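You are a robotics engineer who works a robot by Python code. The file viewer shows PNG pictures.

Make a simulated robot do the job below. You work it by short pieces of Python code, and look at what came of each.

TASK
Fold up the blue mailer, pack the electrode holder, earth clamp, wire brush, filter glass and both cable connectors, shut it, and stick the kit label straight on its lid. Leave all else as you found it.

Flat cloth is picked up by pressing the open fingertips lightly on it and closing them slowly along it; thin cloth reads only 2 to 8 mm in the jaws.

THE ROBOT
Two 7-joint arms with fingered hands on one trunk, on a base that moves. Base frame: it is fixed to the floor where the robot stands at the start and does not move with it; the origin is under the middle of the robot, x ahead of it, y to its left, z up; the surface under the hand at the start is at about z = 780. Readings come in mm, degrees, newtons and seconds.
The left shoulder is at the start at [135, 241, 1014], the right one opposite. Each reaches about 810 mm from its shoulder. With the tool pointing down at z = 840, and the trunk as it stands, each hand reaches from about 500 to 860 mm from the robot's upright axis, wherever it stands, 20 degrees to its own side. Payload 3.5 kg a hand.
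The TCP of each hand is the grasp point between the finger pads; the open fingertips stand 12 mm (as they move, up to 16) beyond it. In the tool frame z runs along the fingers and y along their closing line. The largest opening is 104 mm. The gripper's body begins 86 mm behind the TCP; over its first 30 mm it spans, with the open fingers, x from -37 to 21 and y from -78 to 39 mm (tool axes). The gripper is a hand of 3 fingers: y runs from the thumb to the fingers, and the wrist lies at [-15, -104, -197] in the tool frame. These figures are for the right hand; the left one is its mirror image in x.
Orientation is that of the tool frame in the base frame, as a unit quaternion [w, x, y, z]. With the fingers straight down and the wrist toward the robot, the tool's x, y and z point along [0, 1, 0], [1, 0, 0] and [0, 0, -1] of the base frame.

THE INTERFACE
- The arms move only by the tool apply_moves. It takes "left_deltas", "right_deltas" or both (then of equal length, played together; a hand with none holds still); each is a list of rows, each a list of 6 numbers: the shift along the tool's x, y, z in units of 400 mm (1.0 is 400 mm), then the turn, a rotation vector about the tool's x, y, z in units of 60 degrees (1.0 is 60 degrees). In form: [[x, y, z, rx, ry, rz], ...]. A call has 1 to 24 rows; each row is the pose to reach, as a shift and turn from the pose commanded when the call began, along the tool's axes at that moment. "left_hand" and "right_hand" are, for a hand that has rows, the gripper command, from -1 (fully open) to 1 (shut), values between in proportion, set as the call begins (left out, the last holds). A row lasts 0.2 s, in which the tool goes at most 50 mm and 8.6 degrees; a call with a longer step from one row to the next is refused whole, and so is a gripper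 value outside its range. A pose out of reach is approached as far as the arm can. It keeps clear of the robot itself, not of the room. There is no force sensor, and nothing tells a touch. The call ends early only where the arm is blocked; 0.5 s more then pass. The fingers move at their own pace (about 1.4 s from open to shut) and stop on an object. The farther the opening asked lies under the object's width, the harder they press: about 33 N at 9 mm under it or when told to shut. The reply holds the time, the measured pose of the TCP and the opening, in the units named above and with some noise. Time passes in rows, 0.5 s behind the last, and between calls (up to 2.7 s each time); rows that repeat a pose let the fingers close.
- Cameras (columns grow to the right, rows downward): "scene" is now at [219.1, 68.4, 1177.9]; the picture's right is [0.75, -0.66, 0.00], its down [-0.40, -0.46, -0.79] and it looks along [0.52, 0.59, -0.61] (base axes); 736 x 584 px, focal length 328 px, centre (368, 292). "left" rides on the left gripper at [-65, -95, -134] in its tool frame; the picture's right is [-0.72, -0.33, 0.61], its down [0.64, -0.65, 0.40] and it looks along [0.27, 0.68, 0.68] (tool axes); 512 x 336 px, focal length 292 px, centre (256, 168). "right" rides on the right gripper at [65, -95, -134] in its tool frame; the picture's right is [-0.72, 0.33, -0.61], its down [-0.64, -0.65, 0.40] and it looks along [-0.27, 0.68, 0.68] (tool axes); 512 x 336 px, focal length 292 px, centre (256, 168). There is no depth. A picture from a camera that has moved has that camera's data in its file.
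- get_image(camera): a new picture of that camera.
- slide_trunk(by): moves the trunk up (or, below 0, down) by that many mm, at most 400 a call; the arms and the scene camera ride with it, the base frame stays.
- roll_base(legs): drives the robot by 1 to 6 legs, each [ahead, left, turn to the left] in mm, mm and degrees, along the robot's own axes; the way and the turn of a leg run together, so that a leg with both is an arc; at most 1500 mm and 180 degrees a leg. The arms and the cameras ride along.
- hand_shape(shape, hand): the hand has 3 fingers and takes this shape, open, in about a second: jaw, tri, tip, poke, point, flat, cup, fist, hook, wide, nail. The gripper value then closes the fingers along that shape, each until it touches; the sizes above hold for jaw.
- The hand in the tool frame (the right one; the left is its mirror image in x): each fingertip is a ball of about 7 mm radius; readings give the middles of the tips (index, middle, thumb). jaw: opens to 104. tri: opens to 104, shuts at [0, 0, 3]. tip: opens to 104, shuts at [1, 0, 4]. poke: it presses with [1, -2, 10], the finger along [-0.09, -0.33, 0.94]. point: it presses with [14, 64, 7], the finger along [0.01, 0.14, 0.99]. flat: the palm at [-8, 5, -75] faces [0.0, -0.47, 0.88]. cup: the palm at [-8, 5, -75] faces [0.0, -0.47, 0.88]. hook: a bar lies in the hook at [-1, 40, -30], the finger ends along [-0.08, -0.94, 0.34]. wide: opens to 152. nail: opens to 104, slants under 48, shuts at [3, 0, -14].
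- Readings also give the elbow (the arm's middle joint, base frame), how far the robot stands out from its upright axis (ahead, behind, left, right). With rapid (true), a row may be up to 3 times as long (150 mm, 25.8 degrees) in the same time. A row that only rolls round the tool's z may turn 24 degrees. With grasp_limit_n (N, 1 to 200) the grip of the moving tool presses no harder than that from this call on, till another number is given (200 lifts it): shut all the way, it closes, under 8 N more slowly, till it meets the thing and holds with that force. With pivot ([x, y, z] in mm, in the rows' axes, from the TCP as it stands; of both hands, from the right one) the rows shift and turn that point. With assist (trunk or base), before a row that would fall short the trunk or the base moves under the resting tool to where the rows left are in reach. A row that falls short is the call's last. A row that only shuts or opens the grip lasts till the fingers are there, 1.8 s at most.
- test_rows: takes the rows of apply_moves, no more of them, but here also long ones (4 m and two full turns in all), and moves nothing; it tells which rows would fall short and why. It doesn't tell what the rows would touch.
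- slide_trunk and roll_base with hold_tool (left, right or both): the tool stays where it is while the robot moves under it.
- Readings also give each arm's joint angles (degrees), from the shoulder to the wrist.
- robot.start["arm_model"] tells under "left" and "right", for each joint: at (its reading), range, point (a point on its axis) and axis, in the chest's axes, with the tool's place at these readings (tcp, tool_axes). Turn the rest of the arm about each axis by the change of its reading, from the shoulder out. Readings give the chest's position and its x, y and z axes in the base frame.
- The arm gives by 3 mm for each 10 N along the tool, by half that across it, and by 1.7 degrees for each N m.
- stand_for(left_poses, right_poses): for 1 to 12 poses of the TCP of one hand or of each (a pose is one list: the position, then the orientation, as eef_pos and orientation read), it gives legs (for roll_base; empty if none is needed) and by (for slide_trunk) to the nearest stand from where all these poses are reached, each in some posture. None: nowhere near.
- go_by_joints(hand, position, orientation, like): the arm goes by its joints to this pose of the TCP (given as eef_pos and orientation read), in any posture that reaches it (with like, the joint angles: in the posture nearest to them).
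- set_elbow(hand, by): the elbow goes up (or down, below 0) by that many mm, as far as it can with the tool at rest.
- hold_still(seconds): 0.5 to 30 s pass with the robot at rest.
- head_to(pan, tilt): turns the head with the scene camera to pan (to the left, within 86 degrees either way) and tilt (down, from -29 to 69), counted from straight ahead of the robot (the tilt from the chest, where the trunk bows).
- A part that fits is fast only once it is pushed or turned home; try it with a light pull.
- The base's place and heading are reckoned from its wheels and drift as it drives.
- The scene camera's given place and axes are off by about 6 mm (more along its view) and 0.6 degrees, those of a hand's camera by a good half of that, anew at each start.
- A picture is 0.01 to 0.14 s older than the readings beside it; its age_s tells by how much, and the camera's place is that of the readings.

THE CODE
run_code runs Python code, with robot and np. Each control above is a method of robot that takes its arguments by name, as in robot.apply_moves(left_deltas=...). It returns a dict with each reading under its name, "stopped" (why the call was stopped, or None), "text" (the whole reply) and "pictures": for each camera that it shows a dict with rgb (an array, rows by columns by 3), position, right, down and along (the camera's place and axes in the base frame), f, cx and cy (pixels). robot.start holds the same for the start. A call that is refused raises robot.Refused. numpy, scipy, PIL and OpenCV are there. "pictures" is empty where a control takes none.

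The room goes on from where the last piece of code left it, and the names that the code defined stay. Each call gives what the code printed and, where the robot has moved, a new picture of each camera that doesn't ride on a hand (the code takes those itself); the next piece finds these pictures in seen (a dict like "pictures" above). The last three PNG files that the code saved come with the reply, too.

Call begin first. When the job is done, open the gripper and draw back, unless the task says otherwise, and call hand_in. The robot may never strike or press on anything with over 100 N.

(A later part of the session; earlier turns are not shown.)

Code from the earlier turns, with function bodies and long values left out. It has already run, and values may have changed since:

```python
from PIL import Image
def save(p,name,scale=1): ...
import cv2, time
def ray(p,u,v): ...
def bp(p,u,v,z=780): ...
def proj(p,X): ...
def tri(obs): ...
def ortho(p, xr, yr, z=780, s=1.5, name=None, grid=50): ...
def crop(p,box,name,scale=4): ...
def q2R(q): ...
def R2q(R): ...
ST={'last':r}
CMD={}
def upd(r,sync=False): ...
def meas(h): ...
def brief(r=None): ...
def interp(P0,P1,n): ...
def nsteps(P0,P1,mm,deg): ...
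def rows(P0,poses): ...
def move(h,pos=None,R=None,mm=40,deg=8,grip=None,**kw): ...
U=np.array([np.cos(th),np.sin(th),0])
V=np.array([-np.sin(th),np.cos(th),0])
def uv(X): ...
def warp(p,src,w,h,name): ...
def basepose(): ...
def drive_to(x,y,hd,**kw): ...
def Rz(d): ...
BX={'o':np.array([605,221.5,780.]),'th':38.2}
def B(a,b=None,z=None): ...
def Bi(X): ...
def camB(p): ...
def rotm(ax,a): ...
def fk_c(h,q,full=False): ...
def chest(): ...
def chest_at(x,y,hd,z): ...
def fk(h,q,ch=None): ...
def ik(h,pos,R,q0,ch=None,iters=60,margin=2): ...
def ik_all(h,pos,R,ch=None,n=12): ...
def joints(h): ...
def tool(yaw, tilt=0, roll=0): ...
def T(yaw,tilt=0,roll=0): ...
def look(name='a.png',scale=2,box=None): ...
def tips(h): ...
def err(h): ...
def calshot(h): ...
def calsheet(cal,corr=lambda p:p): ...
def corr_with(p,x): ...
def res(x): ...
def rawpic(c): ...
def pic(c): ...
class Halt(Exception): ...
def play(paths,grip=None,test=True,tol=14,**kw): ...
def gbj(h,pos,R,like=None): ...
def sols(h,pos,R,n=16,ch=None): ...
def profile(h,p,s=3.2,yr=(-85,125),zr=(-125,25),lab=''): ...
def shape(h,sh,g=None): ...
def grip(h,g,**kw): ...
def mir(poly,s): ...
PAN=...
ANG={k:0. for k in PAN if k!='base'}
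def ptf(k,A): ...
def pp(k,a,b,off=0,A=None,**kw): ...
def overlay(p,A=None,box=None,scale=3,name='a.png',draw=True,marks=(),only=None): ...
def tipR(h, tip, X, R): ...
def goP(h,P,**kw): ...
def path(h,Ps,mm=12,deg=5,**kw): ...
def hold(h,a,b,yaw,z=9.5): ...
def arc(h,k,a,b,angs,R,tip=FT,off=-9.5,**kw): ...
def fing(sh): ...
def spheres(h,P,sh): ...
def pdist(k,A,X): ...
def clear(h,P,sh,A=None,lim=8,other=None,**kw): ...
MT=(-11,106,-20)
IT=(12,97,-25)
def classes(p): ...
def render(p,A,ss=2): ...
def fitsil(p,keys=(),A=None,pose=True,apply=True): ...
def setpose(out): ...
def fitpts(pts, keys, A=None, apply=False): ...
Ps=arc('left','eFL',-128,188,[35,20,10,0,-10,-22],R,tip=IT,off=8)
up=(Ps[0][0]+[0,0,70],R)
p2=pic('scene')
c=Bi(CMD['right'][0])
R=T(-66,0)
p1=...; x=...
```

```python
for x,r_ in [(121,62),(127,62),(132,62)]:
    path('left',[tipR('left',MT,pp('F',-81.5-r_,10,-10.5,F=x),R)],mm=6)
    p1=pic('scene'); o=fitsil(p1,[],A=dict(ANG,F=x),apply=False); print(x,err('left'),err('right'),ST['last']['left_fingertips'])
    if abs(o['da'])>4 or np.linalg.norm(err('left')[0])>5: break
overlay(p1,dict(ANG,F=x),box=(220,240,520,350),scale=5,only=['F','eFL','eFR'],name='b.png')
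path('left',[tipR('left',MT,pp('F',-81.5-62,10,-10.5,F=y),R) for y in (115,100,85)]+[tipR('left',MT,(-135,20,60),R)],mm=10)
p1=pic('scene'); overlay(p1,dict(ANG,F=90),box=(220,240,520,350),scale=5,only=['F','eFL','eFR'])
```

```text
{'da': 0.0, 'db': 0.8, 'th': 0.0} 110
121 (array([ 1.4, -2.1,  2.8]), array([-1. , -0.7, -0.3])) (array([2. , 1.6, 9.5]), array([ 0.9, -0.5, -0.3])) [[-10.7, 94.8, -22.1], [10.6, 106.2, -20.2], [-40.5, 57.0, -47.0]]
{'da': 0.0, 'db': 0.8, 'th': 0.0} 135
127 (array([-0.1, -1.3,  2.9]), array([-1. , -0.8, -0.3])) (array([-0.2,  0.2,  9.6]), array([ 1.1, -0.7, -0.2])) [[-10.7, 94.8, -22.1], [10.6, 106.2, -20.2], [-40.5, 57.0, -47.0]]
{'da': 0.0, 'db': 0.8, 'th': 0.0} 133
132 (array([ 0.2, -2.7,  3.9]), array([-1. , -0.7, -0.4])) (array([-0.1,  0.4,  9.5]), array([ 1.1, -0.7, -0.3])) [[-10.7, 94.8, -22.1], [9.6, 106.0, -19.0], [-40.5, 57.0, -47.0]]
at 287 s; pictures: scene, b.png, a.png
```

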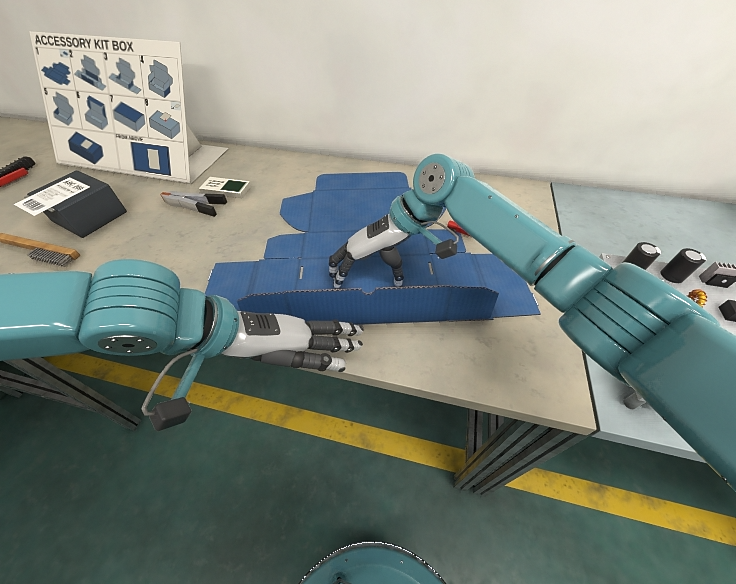

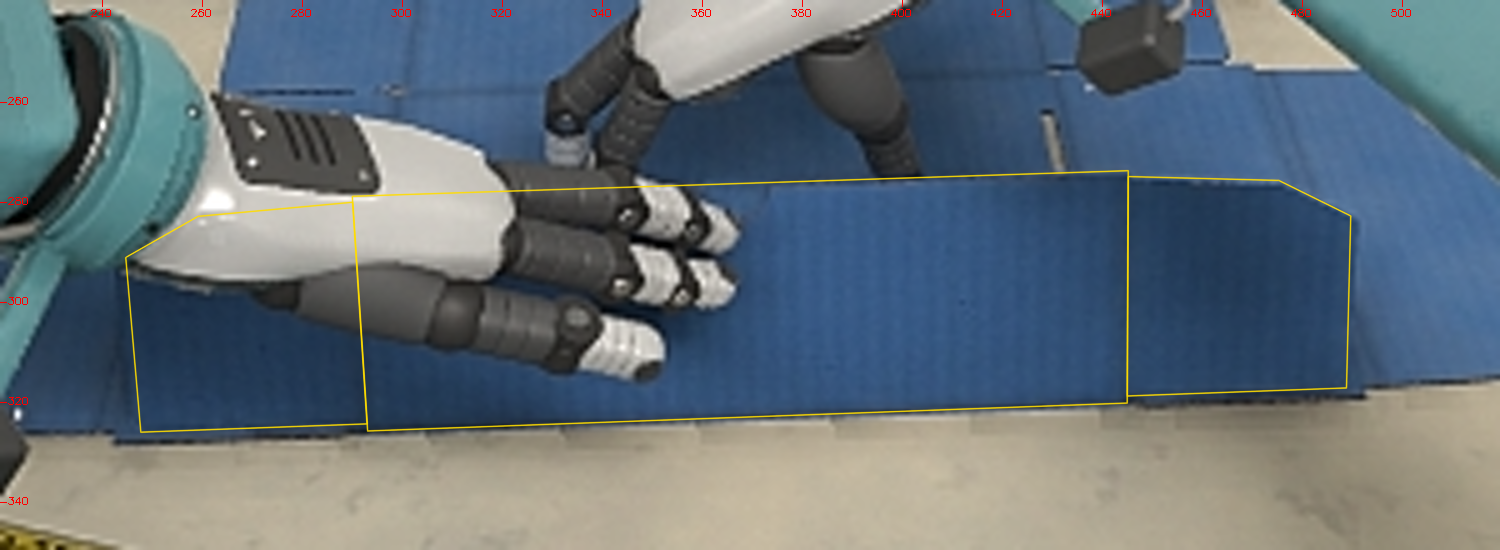

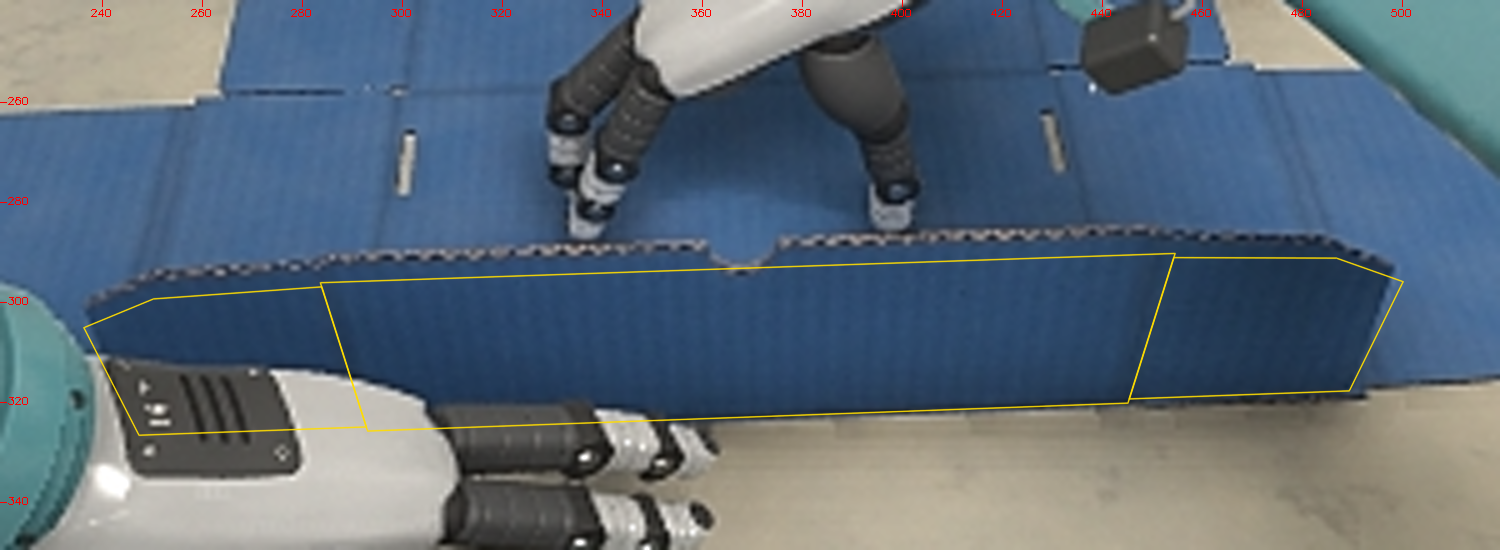

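```python
o=fitpts([(p1,'F',-162,-130.5,452,285),(p1,'F',-162,130.5,285,291),(p1,'eFL',-144,207,237,300),(p1,'eFR',-144,-207,498,293)],['F','eFL','eFR'],A=dict(ANG,F=95),apply=True)
print(uv(BX['o']),BX['th'])
NT=(1,-31,-14.3) # thumb tip in nail 0.1
def reach(h,P,ch,n=6):
    s=ik_all(h,P[0],P[1],ch,n); return int(s[0][0]) if s else None
def TF(yaw,tilt,spin):
    # flat hand spun about its fingers' axis
    return T(yaw,tilt)@rotm(np.array([0,0.883,0.469]),np.radians(spin))
tests=[('left',tipR('left',NT,(245,205,8),T(-80,4))),('left',tipR('left',NT,(200,175,130),T(-85,4))),('left',tipR('left',MT,(150,60,25),T(-95,0))),('left',tipR('left',MT,(92,40,70),T(-105,0))),
 ('right',(B(0,-20,10),T(88))),('right',tipR('right',MT,(0,-10,10),T(75,0))),('right',tipR('right',MT,(-92,-10,10),T(60,0)))]
for (u_,v_,hd,z) in [(200,-160,40,1030),(200,-60,24,1030),(180,0,20,1030),(180,0,20,1090),(200,50,10,1030),(150,0,20,980)]:
    P=u_*U+v_*V; ch=chest_at(P[0],P[1],hd,z); print((u_,v_,hd,z),[reach(h,P_,ch) for h,P_ in tests])
best=[]
for yaw in (60,70,80,90):
  for a in (-30,-10,10,30):
    for tl in(-5,0,8):
      P=tipR('right',MT,(a,-10,10),T(yaw,tl)); S,n=spheres('right',P,'flat'); A=dict(ANG,K=130)
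      d=min((pdist(k,A,S[:,:3])-S[:,3]-1).min() for k in PAN if k not in('base','SR','sR','IR'))
      best.append((round(d),yaw,a,tl))
print(sorted(best)[::-1][:8])
```

```text
{'F': 97.9, 'eFL': 0.9, 'eFR': -1.6} [ 0.8 -0.1 -0.5 -0.4  0.7  0.3  0.7 -0.3]
[662. -24. 780.] 41.2
(200, -160, 40, 1030) [None, 40, 24, 20, 35, 17, None]
(200, -60, 24, 1030) [48, 35, 46, 32, 27, 20, None]
(180, 0, 20, 1030) [36, 28, 39, 31, 38, 16, 3]
(180, 0, 20, 1090) [44, 48, 46, 21, 21, 45, 12]
(200, 50, 10, 1030) [45, 29, 30, 26, 29, 25, 9]
(150, 0, 20, 980) [33, 30, 48, 38, 41, 26, 4]
[(-10, 60, -10, -5), (-11, 70, -30, 0), (-12, 80, -10, 8), (-12, 70, 10, 8), (-12, 70, -30, -5), (-12, 60, -30, -5), (-13, 60, -30, 8), (-14, 60, -30, 0)]
at 287 s; pictures: none, as the robot has not moved
```

```python
ANG.update(eFL=0,eFR=0)
c=Bi(CMD['right'][0]); move('right',B(c[0],c[1],160)); move('right',B(-20,-200,220),T(70))
path('left',[tipR('left',MT,(-140,100,160),T(-66,-10)),tipR('left',MT,(-100,250,220),T(-70,-15))],mm=35,deg=8)
P=180*U+0*V; drive_to(P[0],P[1],20); upd(robot.slide_trunk(by=-20),True); brief()
upd(robot.head_to(pan=0,tilt=52)); p1=pic('scene'); fitsil(p1,[]); overlay(p1,scale=2)
```

```text
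t=298.8 stop=None base=[166.3, 77.6, 20.5]
 left: [446.3, 554.7, 990.4] q=[-0.122, 0.922, 0.365, -0.047] w=0.1 flat j=[80.6, 72.1, -38.1, 110.5, 105.3, -101.1, -26.7] el=[186.0, 640.8, 1065.5]
 right: [780.1, 102.3, 983.3] q=[0.002, -0.03, 1.0, -0.002] w=101.8 jaw j=[82.4, 30.7, -32.0, 82.4, 82.6, -100.3, -32.1] el=[638.8, -155.8, 1014.8]
{'da': 2.8, 'db': 2.8, 'th': -0.2} 151
at 300 s; pictures: scene, a.png
```

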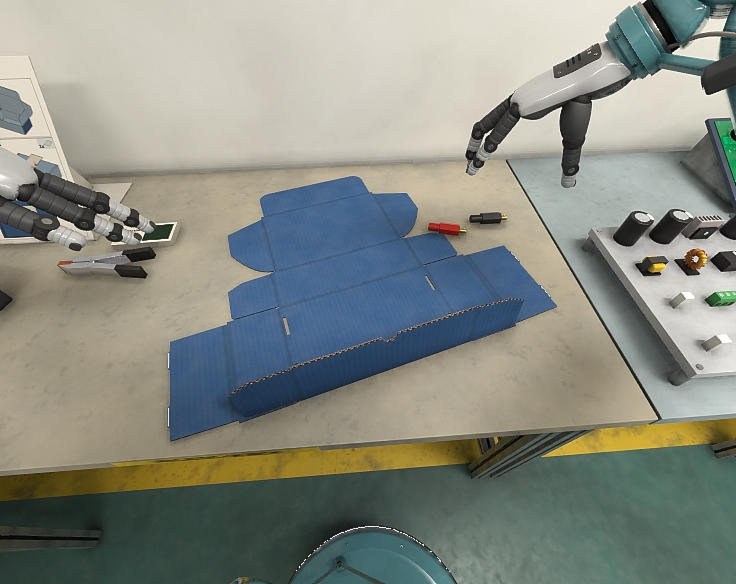

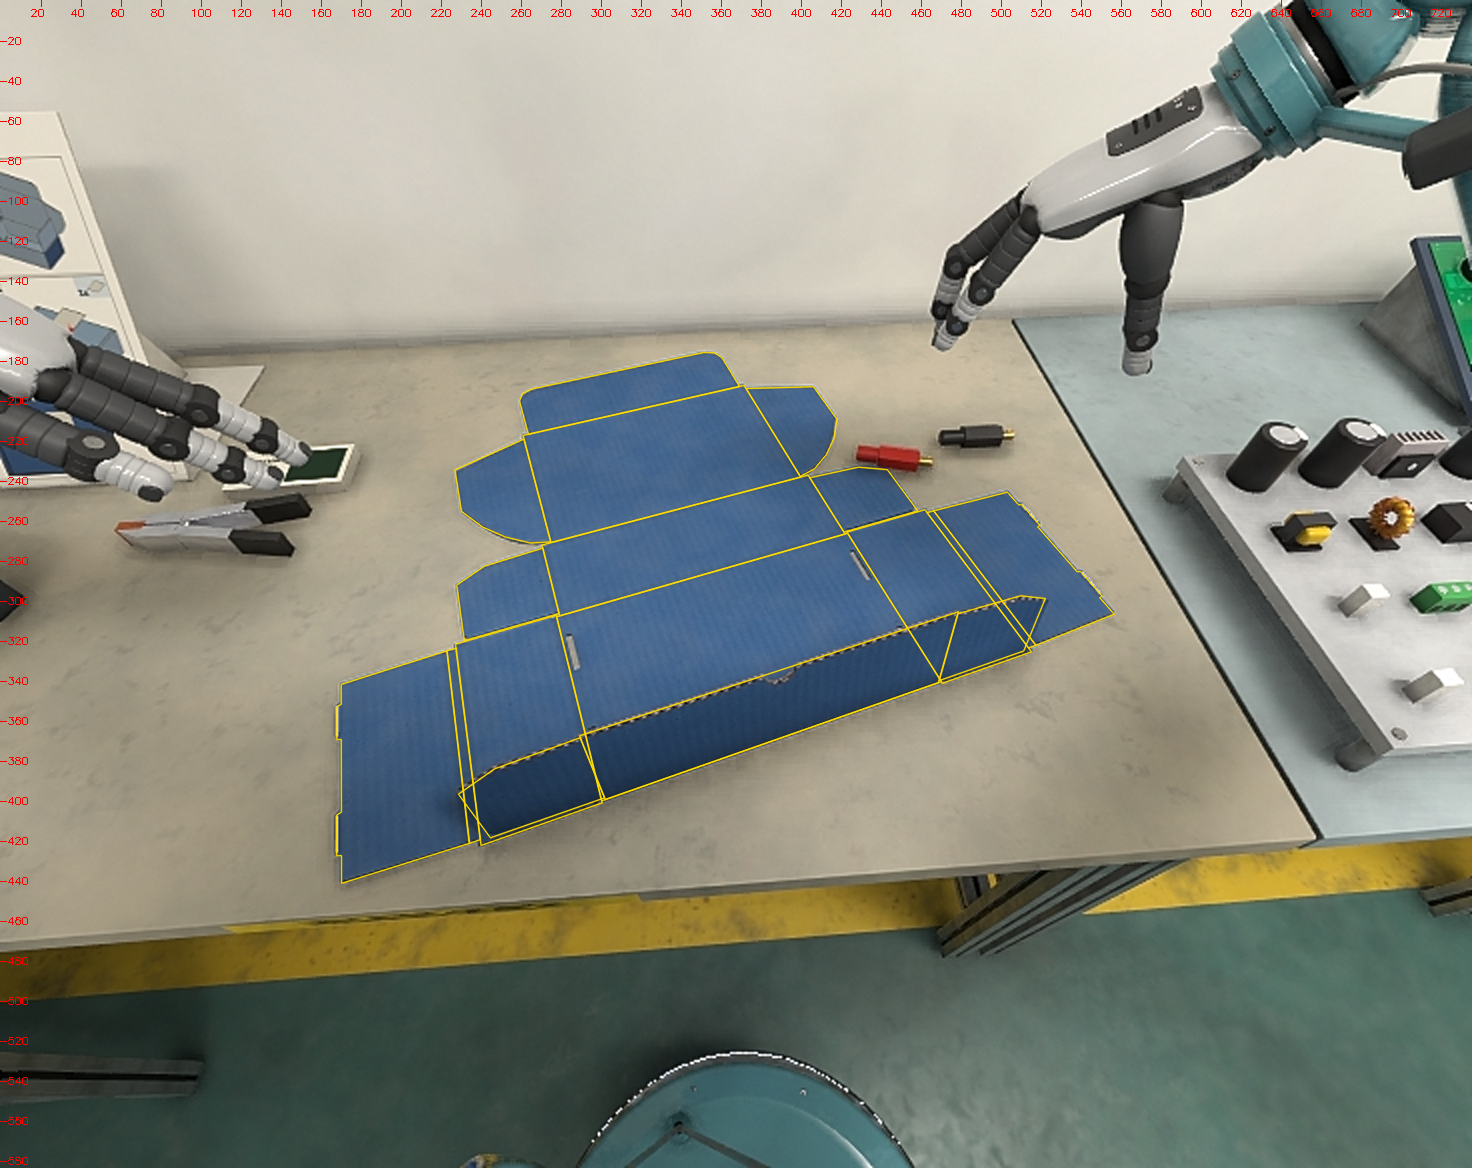

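```python
def touch(h,mk,z0,z1,step=1.5,thr=1.8):
    goP(h,mk(z0),mm=8); e0=err(h)[0][2]; z=z0
    while z>z1:
        z-=step; goP(h,mk(z),test=False); e=err(h)[0][2]-e0; print(f'{z:.1f}:{e:.1f}',end=' ')
        if e>thr: break
    print(); return z
move('right',B(25,-10,130),T(85)); move('right',B(25,-10,22)); move('right',B(25,-10,6),mm=5); print(err('right'))
shape('left','nail',0.1)
RN=T(-85,4)
path('left',[tipR('left',NT,(150,250,150),T(-75,0)),tipR('left',NT,(252,212,80),RN),tipR('left',NT,(252,212,25),RN)],mm=30,deg=8)
z=touch('left',lambda z:tipR('left',NT,(252,212,z),RN),14,3)
print(tips('left'),ST['last']['left_fingertips'])
save(pic('left'),'b.png',2.5); p1=pic('scene'); overlay(p1,box=(160,180,340,300),scale=6,draw=False)
```

```text
(array([1.8, 1. , 6.8]), array([ 1.3, -0.5, -0.1]))
12.5:-0.1 11.0:1.2 9.5:1.3 8.0:2.7 
[[257.8 152.1  12.3]
 [263.4 189.6  42.5]
 [251.9 212.7   8.7]] [[-0.5, 30.4, -13.7], [8.3, -4.3, -46.5], [-0.8, -30.6, -14.4]]
at 316 s; pictures: scene, b.png, a.png
```

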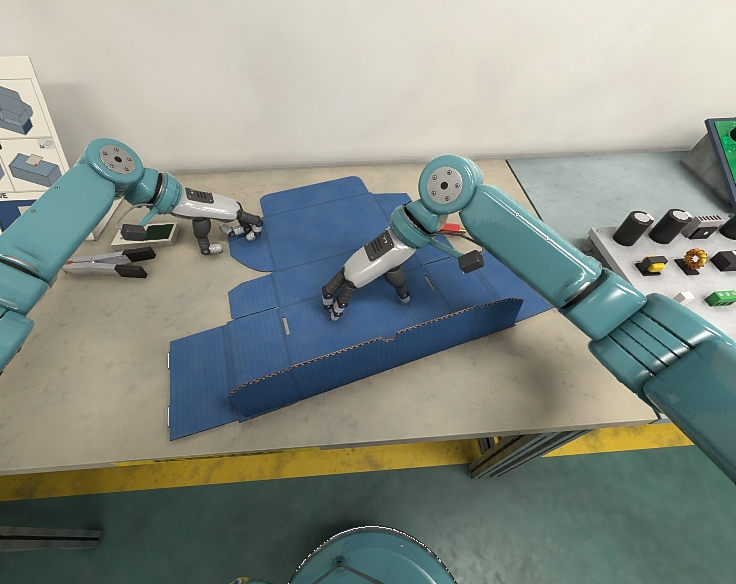

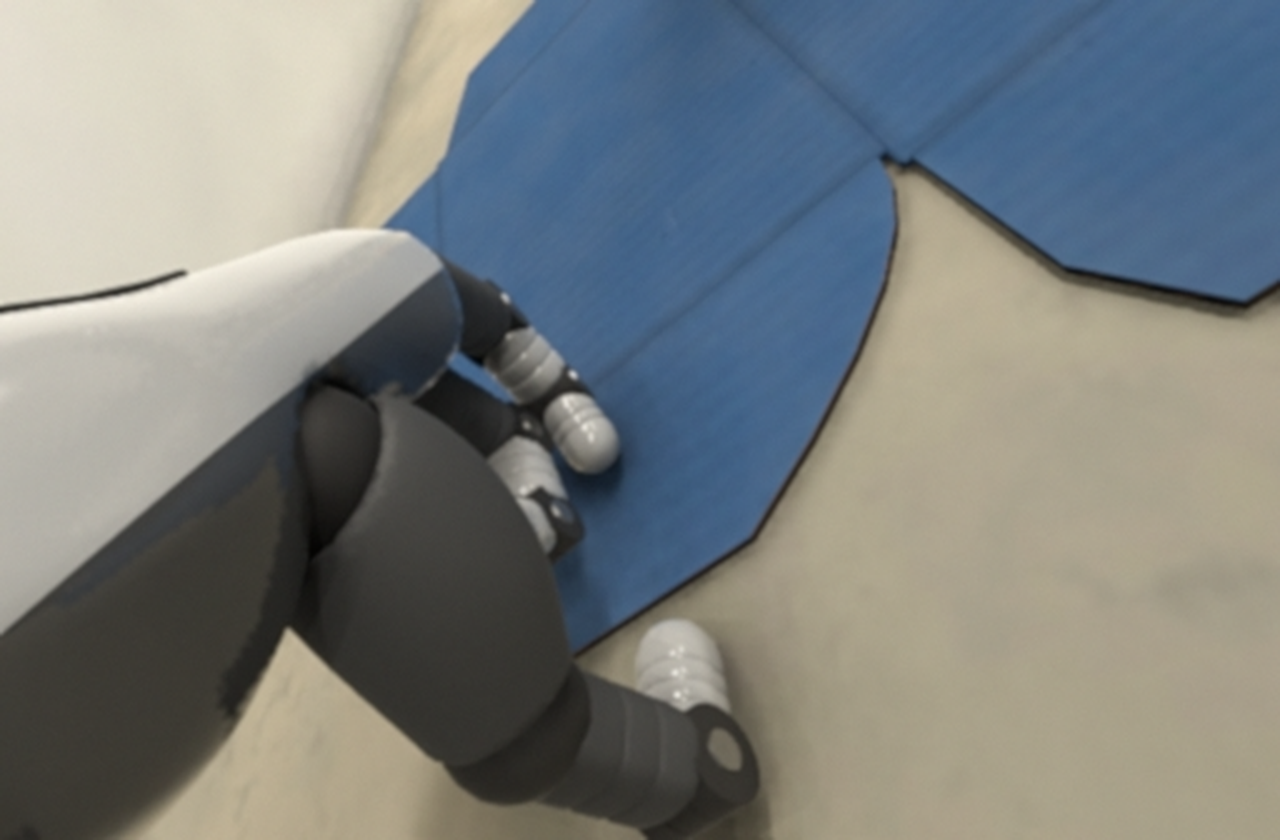

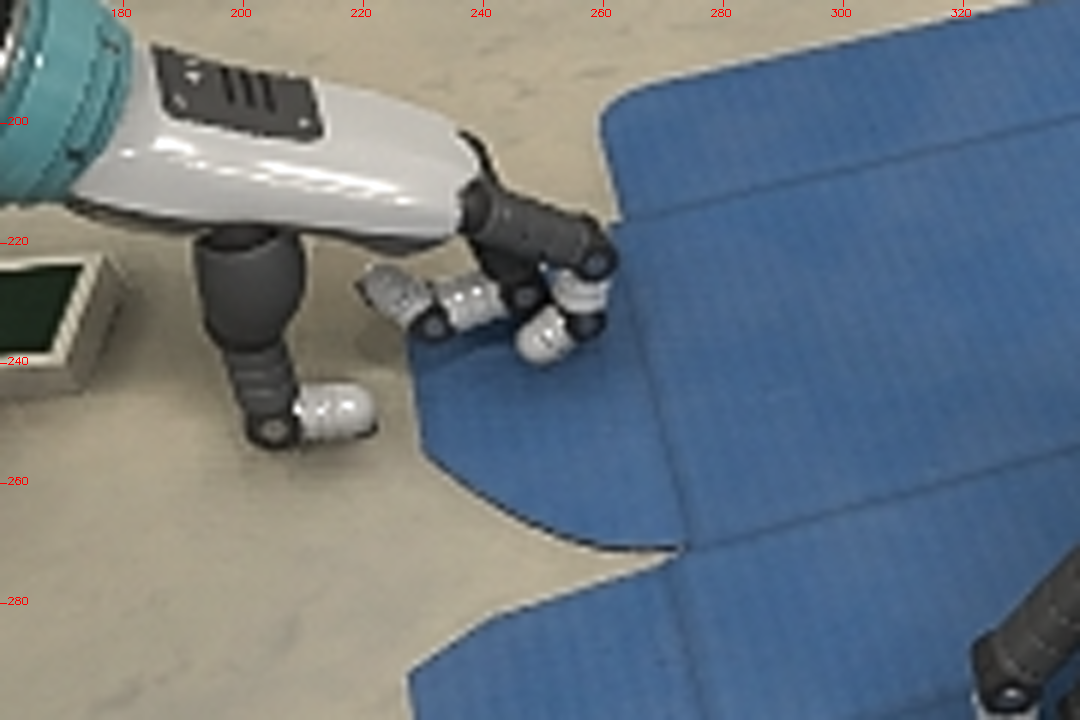

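```python
RN=T(-85,6)
goP('left',tipR('left',NT,(252,212,7),RN)); print(err('left'),tips('left')[2])
ims=[]
for b_ in (202,198,194):
    goP('left',tipR('left',NT,(252,b_,7),RN),mm=2); print(b_,err('left'),tips('left')[2])
    ims.append(cv2.resize(pic('left')['rgb'][130:336,170:400],None,fx=2.2,fy=2.2,interpolation=cv2.INTER_CUBIC))
Image.fromarray(np.hstack(ims)).save('b.png')
p1=pic('scene'); overlay(p1,box=(160,180,340,300),scale=6,draw=True)
```

```text
(array([-0.5,  0.8,  1.4]), array([ 0.1, -0.1,  0.2])) [251.6 212.4   8.6]
202 (array([0.3, 1.2, 0.3]), array([ 0.1, -0.1,  0.2])) [252.4 203.1   7.3]
198 (array([0.4, 1. , 0.8]), array([ 0.3, -0. ,  0.1])) [251.2 198.5   8. ]
194 (array([1. , 1.7, 1.9]), array([ 0.3, -0. ,  0.1])) [254.4 195.8   9. ]
at 322 s; pictures: scene, b.png, a.png
```

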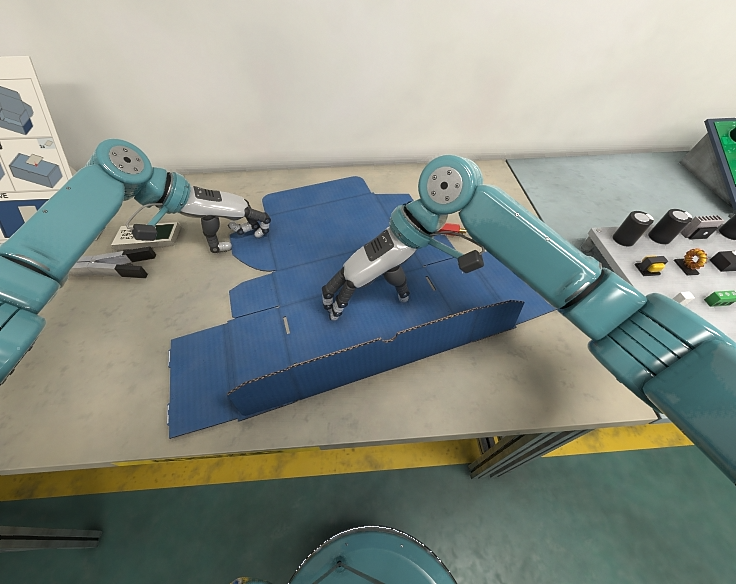

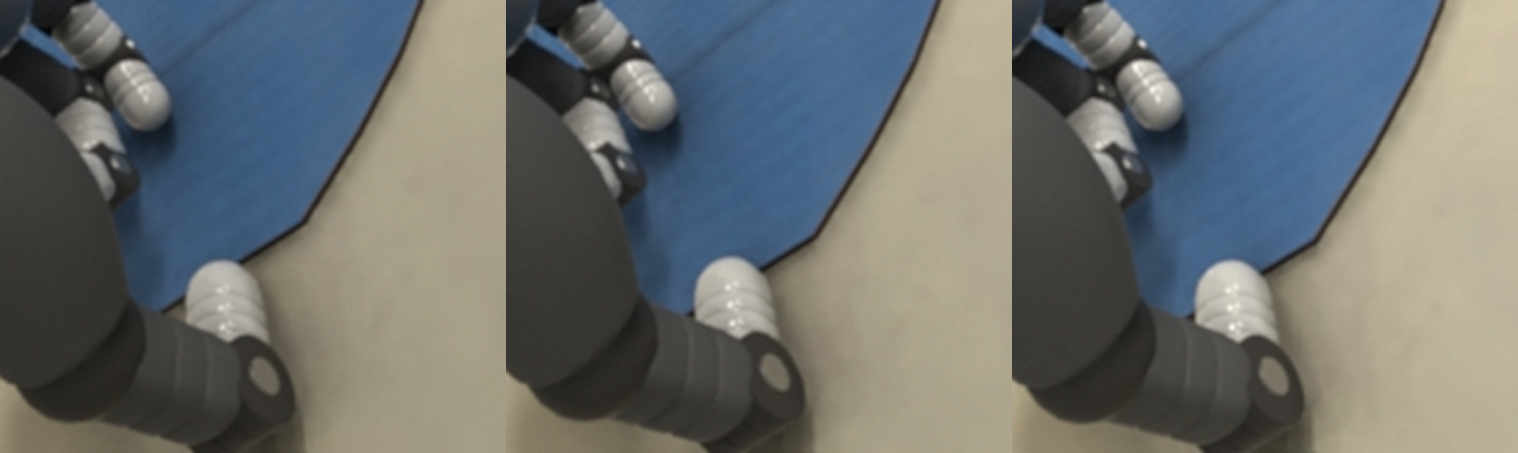

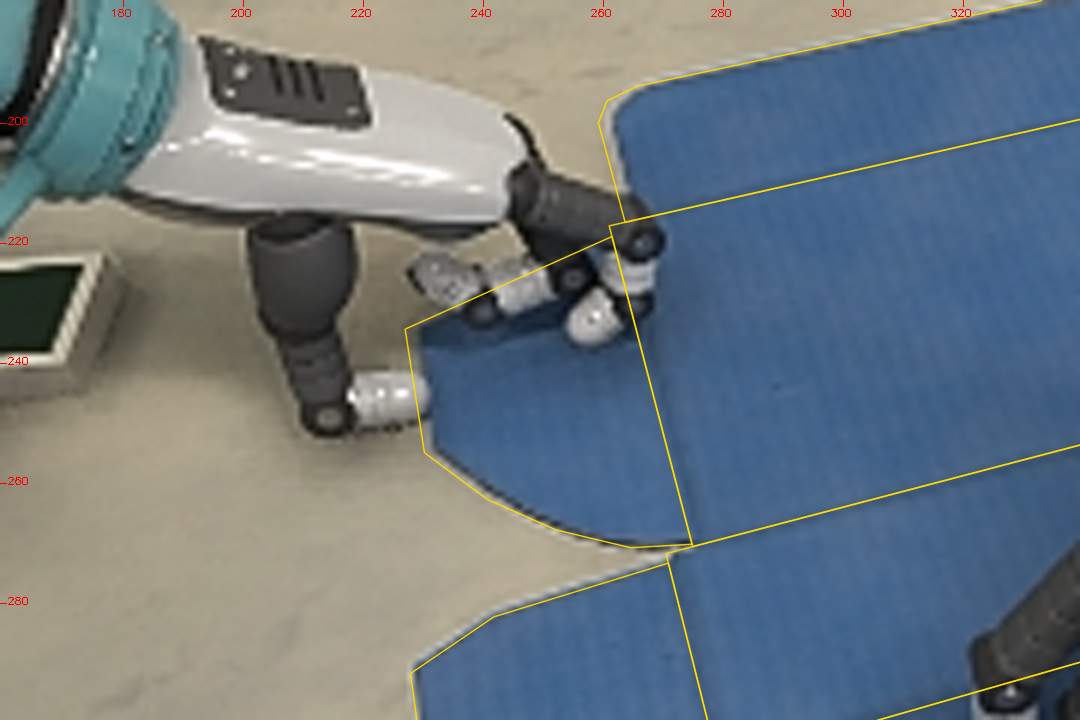

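```python
ims=[]
for b_,z in ((194,4),(192,4),(191,10),(189,16),(186,22)):
    goP('left',tipR('left',NT,(252,b_,z),RN),mm=2); print(b_,z,err('left'),tips('left')[2])
    ims.append(cv2.resize(pic('scene')['rgb'][215:285,195:275],None,fx=4,fy=4,interpolation=cv2.INTER_CUBIC))
Image.fromarray(np.hstack(ims)).save('b.png')
p1=pic('scene'); overlay(p1,box=(160,180,340,300),scale=6,draw=True)
save(pic('left'),'c.png',2)
```

```text
194 4 (array([1. , 1.6, 2.5]), array([ 0.3, -0.2,  0.2])) [253.2 196.    7.1]
192 4 (array([1.3, 3.2, 2.6]), array([ 0.3, -0.2,  0.2])) [253.5 195.6   7.2]
191 10 (array([ 0.2,  2.1, -1.3]), array([ 0.3, -0.2,  0.1])) [251.9 194.1   8.2]
189 16 (array([ 1.2,  0. , -3.5]), array([0. , 0. , 0.1])) [252.5 189.2  13.1]
186 22 (array([-0.8, -0.5, -0.8]), array([ 0. , -0.1,  0.2])) [250.4 185.7  21.8]
at 334 s; pictures: scene, b.png, a.png, c.png
```

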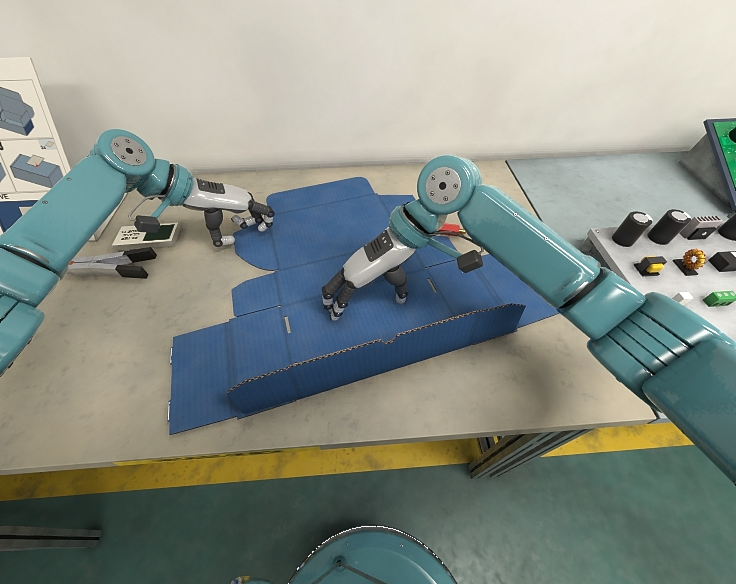

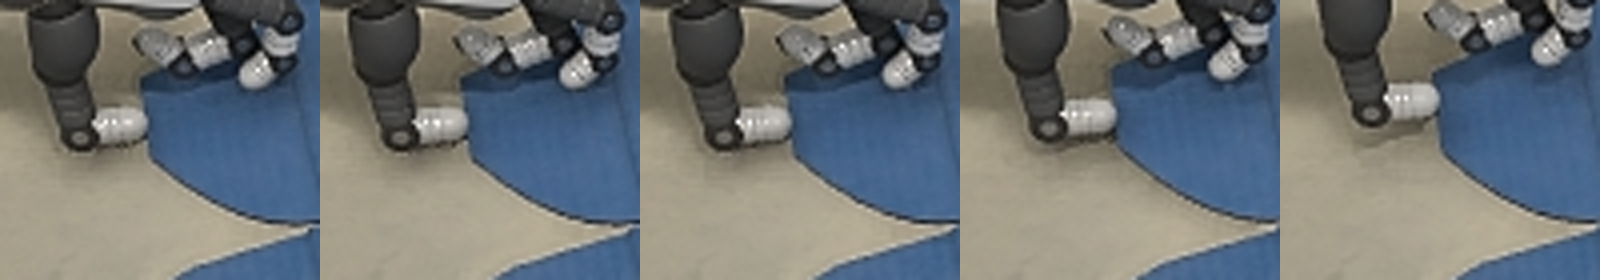

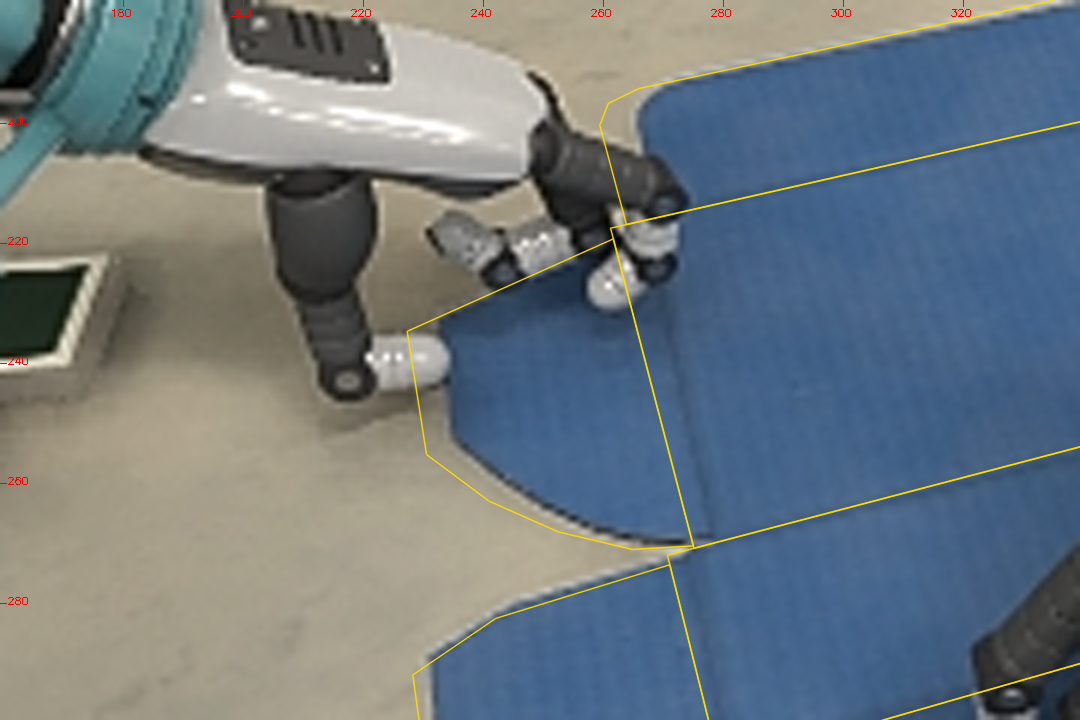

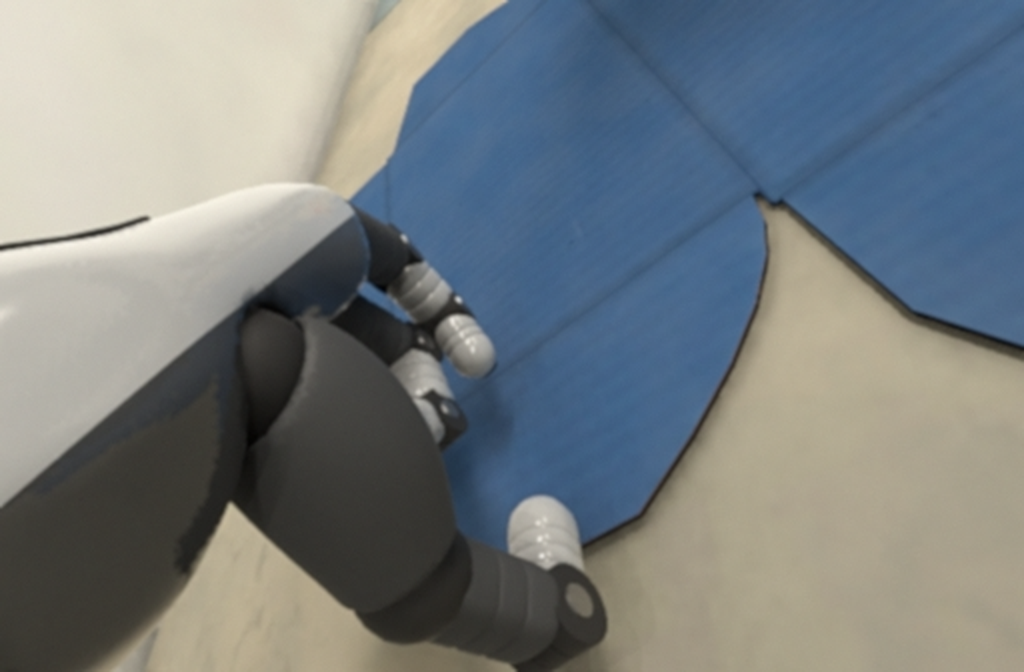

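```python
pl=pic('left')
fitsil(p1,['wL'],apply=False)
fitsil(p1,[],apply=True)
for nm,(a,b_) in {'wing corner':((235.3,252.5),(320.5,258)),'notch':((275.5,269),(379,97)),'ear corner':((243.5,280.5),(455,156))}.items():
    X,res_=tri([(p1,*a),(pl,*b_)]); print(nm,Bi(X),res_, Bi(bp(p1,*a,783)),Bi(bp(pl,*b_,783)))
```

```text
{'da': -2.5, 'db': -0.5, 'th': -2.0, 'wL': -0.8} 180
{'da': -2.5, 'db': -0.5, 'th': -2.0} 182
wing corner [231.1 194.1   2. ] [1.1 1.1] [231.4 193.3   3. ] [229.8 195.5   3. ]
notch [161.4 127.6   6.4] [1. 1.] [165.8 127.3   3. ] [160.4 125.2   3. ]
ear corner [154.5 184.8   4.9] [0.3 0.3] [156.4 185.    3. ] [154.1 183.9   3. ]
at 336 s; pictures: none, as the robot has not moved
```

```python
path('left',[tipR('left',NT,(240,230,60),RN),tipR('left',NT,(200,270,110),T(-80,0))],mm=25)
shape('left','flat',-1)
c=Bi(CMD['right'][0]); move('right',B(c[0],c[1],140))
def RB(yaw,tilt,roll): return T(yaw,tilt,roll)
for b_ in(0,-40):
  for tl in(-8,10):
    for roll in (0,-20,-40,20):
        R=T(0,tl,roll); X=B(pp('F',-140,b_,-1.5)); q,e=ik('right',X,R,joints('right')); print(b_,tl,roll,q.round(),round(e,1),Bi(fk('right',q)[2][5]).round(),clear('right',(X,R),0.3,lim=3))
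for yaw in(-80,-95):
  for tl in (0,12):
    P=tipR('left',MT,(245,160,9),T(yaw,tl)); q,e=ik('left',*P,joints('left')); print(yaw,tl,q.round(),round(e,1),clear('left',P,'flat',lim=30),Bi(fk('left',q)[2][5]).round())
p1=pic('scene')
for nm,a in {'clamp h1':(145,272),'clamp h2':(153,255),'filter':(177,224),'filter2':(172,245),'card':(97,240),'cardfoot':(132,185)}.items(): print(nm,Bi(bp(S if False else p1,*a,790)))
```

```text
0 -8 0 [  68.   18.  -66.  129.   37. -111.   67.] 0.0 [-151.  -15.  271.] 
0 -8 -20 [  93.    8.  -91.  122.   50. -112.   83.] 0.0 [-151.   58.  263.] 
0 -8 -40 [ 108.   -8. -108.  111.   63. -113.   89.] 0.0 [-151.  123.  231.] 
0 -8 20 [ 58.  29. -55. 132.  45. -90.  65.] 0.0 [-151.  -86.  253.] 
0 10 0 [  54.   20.  -67.  140.    8. -108.   59.] 0.1 [-212.  -15.  237.] 
0 10 -20 [ 100.    8. -105.  134.   35. -111.   95.] 0.0 [-212.   46.  231.] 
0 10 -40 [ 113.  -11. -117.  124.   51. -112.  100.] 0.0 [-212.  102.  205.] 
0 10 20 [ 42.  28. -53. 142.  18. -87.  62.] 3.4 [-208.  -75.  221.] 
-40 -8 0 [  66.   25.  -62.  132.   40. -107.   63.] 0.0 [-151.  -55.  271.] 
-40 -8 -20 [  90.   17.  -88.  126.   47. -113.   77.] 0.0 [-151.   18.  263.] 
-40 -8 -40 [ 109.   -1. -109.  117.   61. -112.   88.] 0.0 [-151.   83.  231.] 
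-40 -8 20 [ 56.  36. -50. 132.  50. -86.  60.] 0.2 [-151. -126.  253.] 
-40 10 0 [  53.   27.  -61.  142.   13. -103.   56.] 4.4 [-207.  -53.  237.] 
-40 10 -20 [  89.   19.  -97.  138.   24. -113.   81.] 0.0 [-212.    6.  231.] 
-40 10 -40 [ 113.   -3. -119.  130.   47. -112.   99.] 0.0 [-212.   62.  205.] 
-40 10 20 [ 40.  37. -46. 142.  26. -80.  59.] 5.8 [-205. -116.  221.] 
-80 0 [ 63.  47. -43.  71.  90. -71. -54.] 0.0 wL:midT:-2 table:midT:2 [212. 368. 186.]
-80 12 [ 55.  47. -37.  66. 101. -65. -67.] 0.1 wL:midT:-2 table:midT:2 [207. 400. 139.]
-95 0 [ 75.  37. -46.  43.  92. -83. -81.] 0.0 wL:midT:-2 table:midT:2 [267. 369. 186.]
-95 12 [ 74.  33. -41.  27. 101. -84. -96.] 0.2 wL:midT:-2 table:midT:2 [270. 401. 139.]
clamp h1 [224.3 346.7  10. ]
clamp h2 [264.4 336.   10. ]
filter [341.3 295.8  10. ]
filter2 [281.1 303.5  10. ]
card [340.9 440.7  10. ]
cardfoot [512.2 394.9  10. ]
at 344 s; pictures: scene
```

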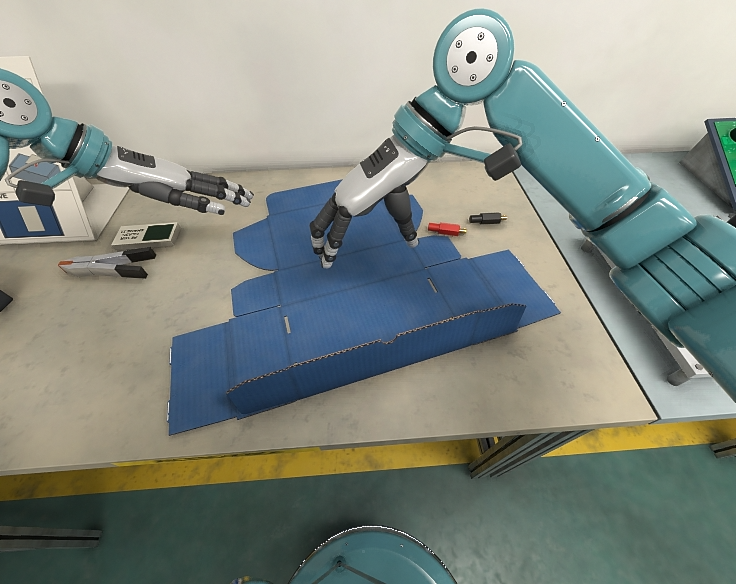

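```python
fitsil(p1,[])
RP=T(0,-8,15); XP=B(pp('F',-138,-30,-1.5))
move('right',XP+[0,0,70],RP,grip=0.2); move('right',XP,mm=15); 
p1=pic('scene'); overlay(p1,box=(300,240,520,420),scale=4,name='b.png')
grip('right',1); upd(robot.hold_still(seconds=0.6)); print(ST['last']['right_gripper_width'],tips('right'),err('right'))
RL=T(-80,8)
path('left',[tipR('left',MT,(250,215,60),RL),tipR('left',MT,(250,212,10),RL)],mm=20)
p1=pic('scene'); fitsil(p1,[],apply=False); overlay(p1,scale=2)
```

```text
{'da': 0.2, 'db': 0.0, 'th': 0.1} 141
0.0 [[-72.5 -22.3  56. ]
 [-72.6 -40.3  50.8]
 [-83.7 -29.1  57.9]] (array([-1.3,  1.1, -0.2]), array([ 0.1, -0.1, -0. ]))
{'da': -1.0, 'db': 0.2, 'th': -0.2} 725
at 353 s; pictures: scene, b.png, a.png
```

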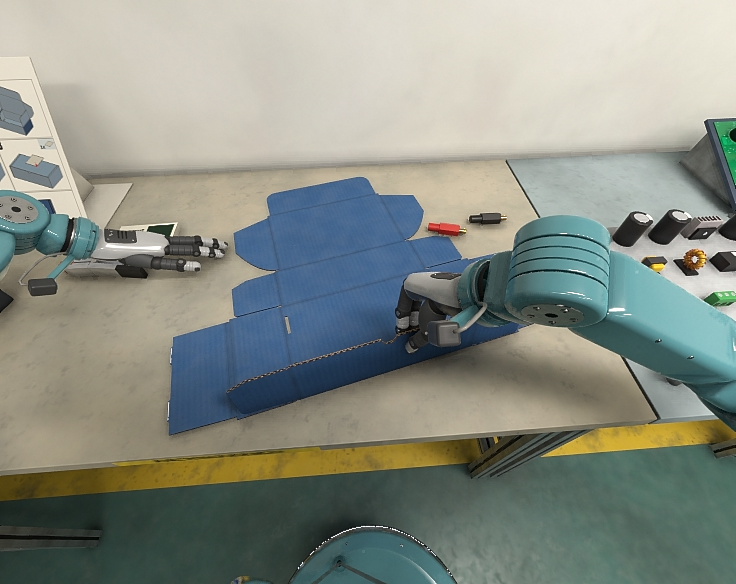

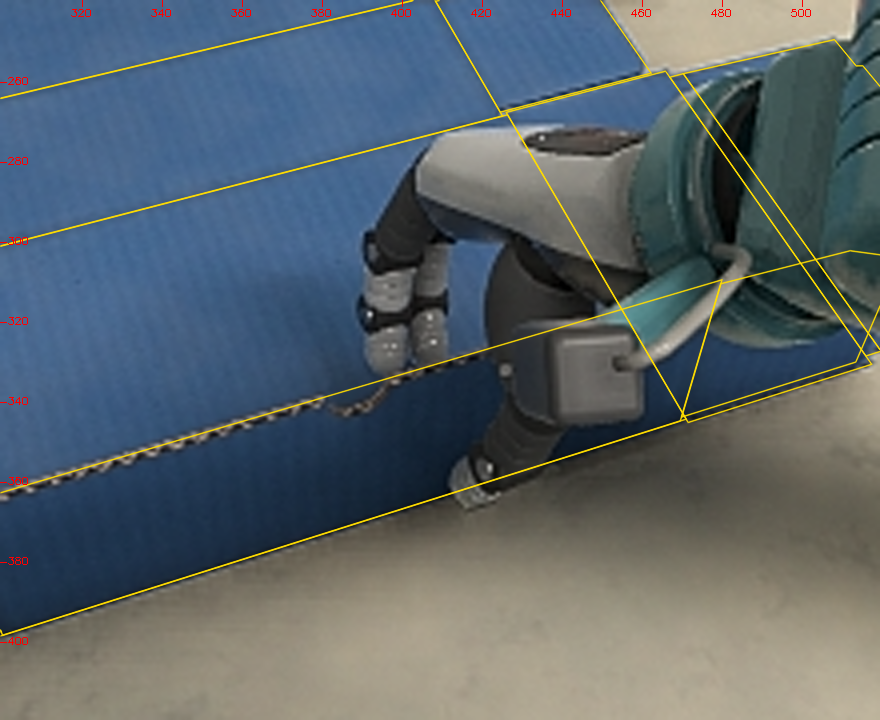

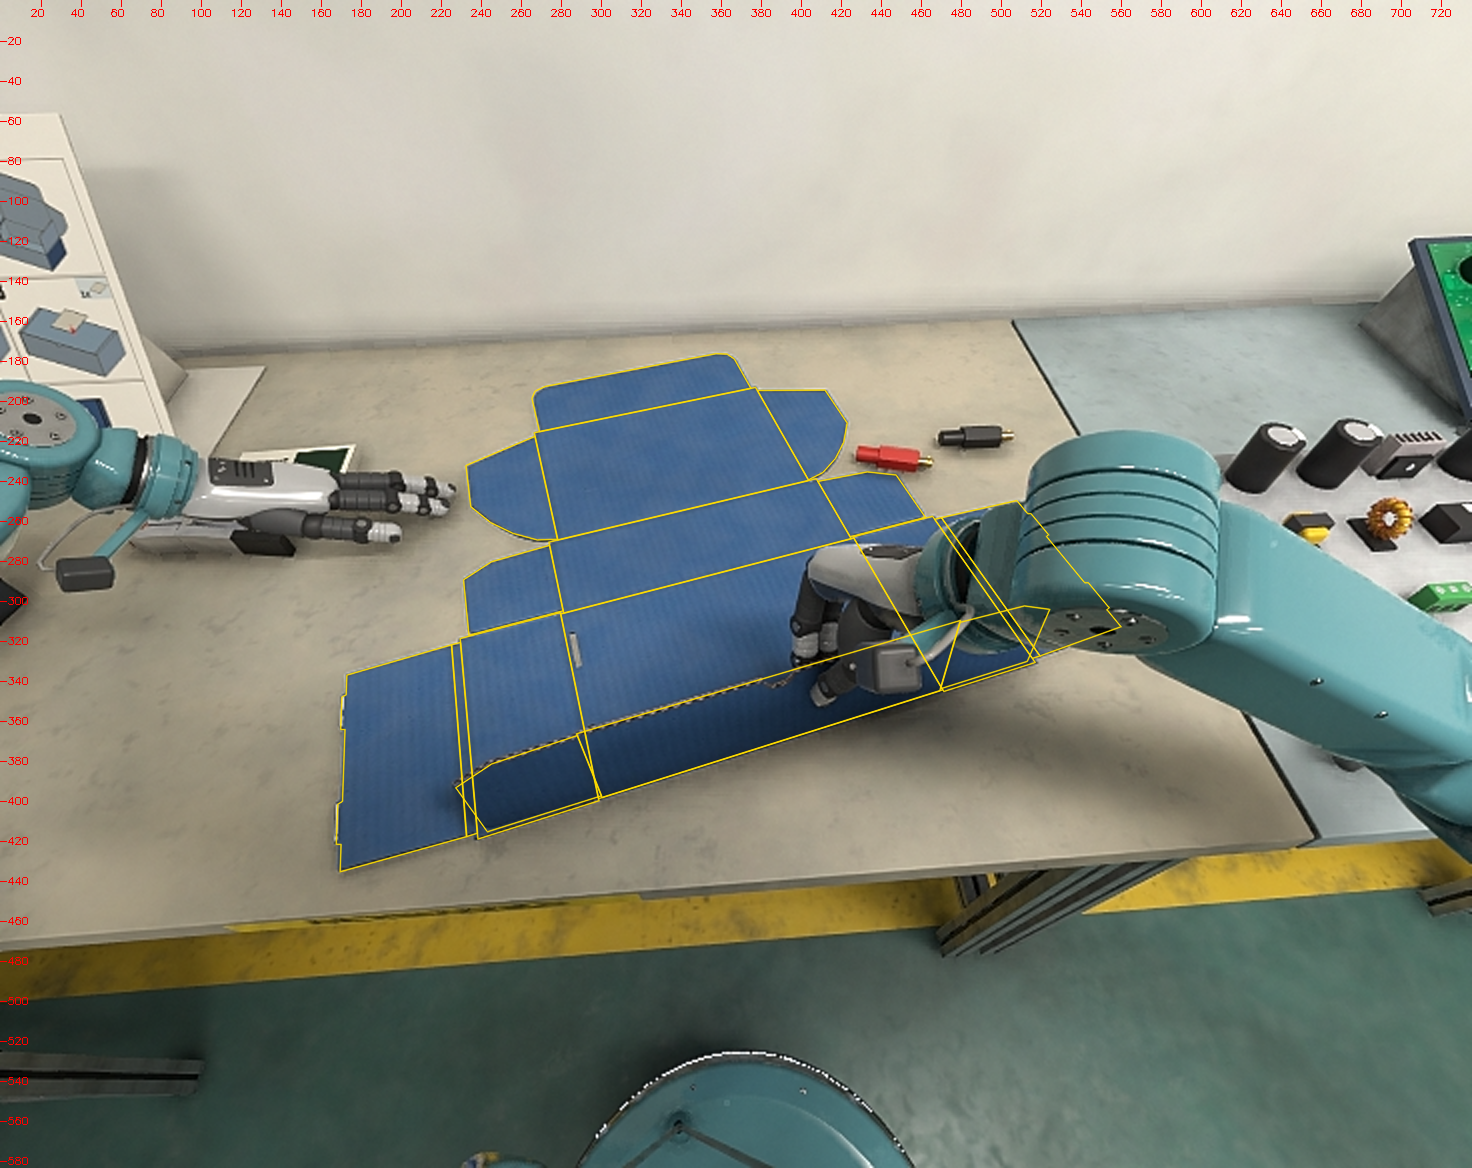

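```python
def rotabout(P,pt,ax,deg):
    ax=Rz(BX['th'])@(np.array(ax,float)/np.linalg.norm(ax)); Rr=rotm(ax,np.radians(deg)); c=B(pt); return (c+Rr@(P[0]-c),Rr@P[1])
PP0=CMD['right']
Ps=[rotabout(PP0,(76,-300,0),(321,183,0),d) for d in (3,6,10)]
print(Bi(Ps[-1][0]))
path('right',Ps,mm=8,deg=2)
p1=pic('scene'); pl=pic('left'); save(pl,'b.png',2); overlay(p1,box=(130,150,580,450),scale=3)
```

```text
[-67.8 -42.9 111.5]
at 355 s; pictures: scene, b.png, a.png
```

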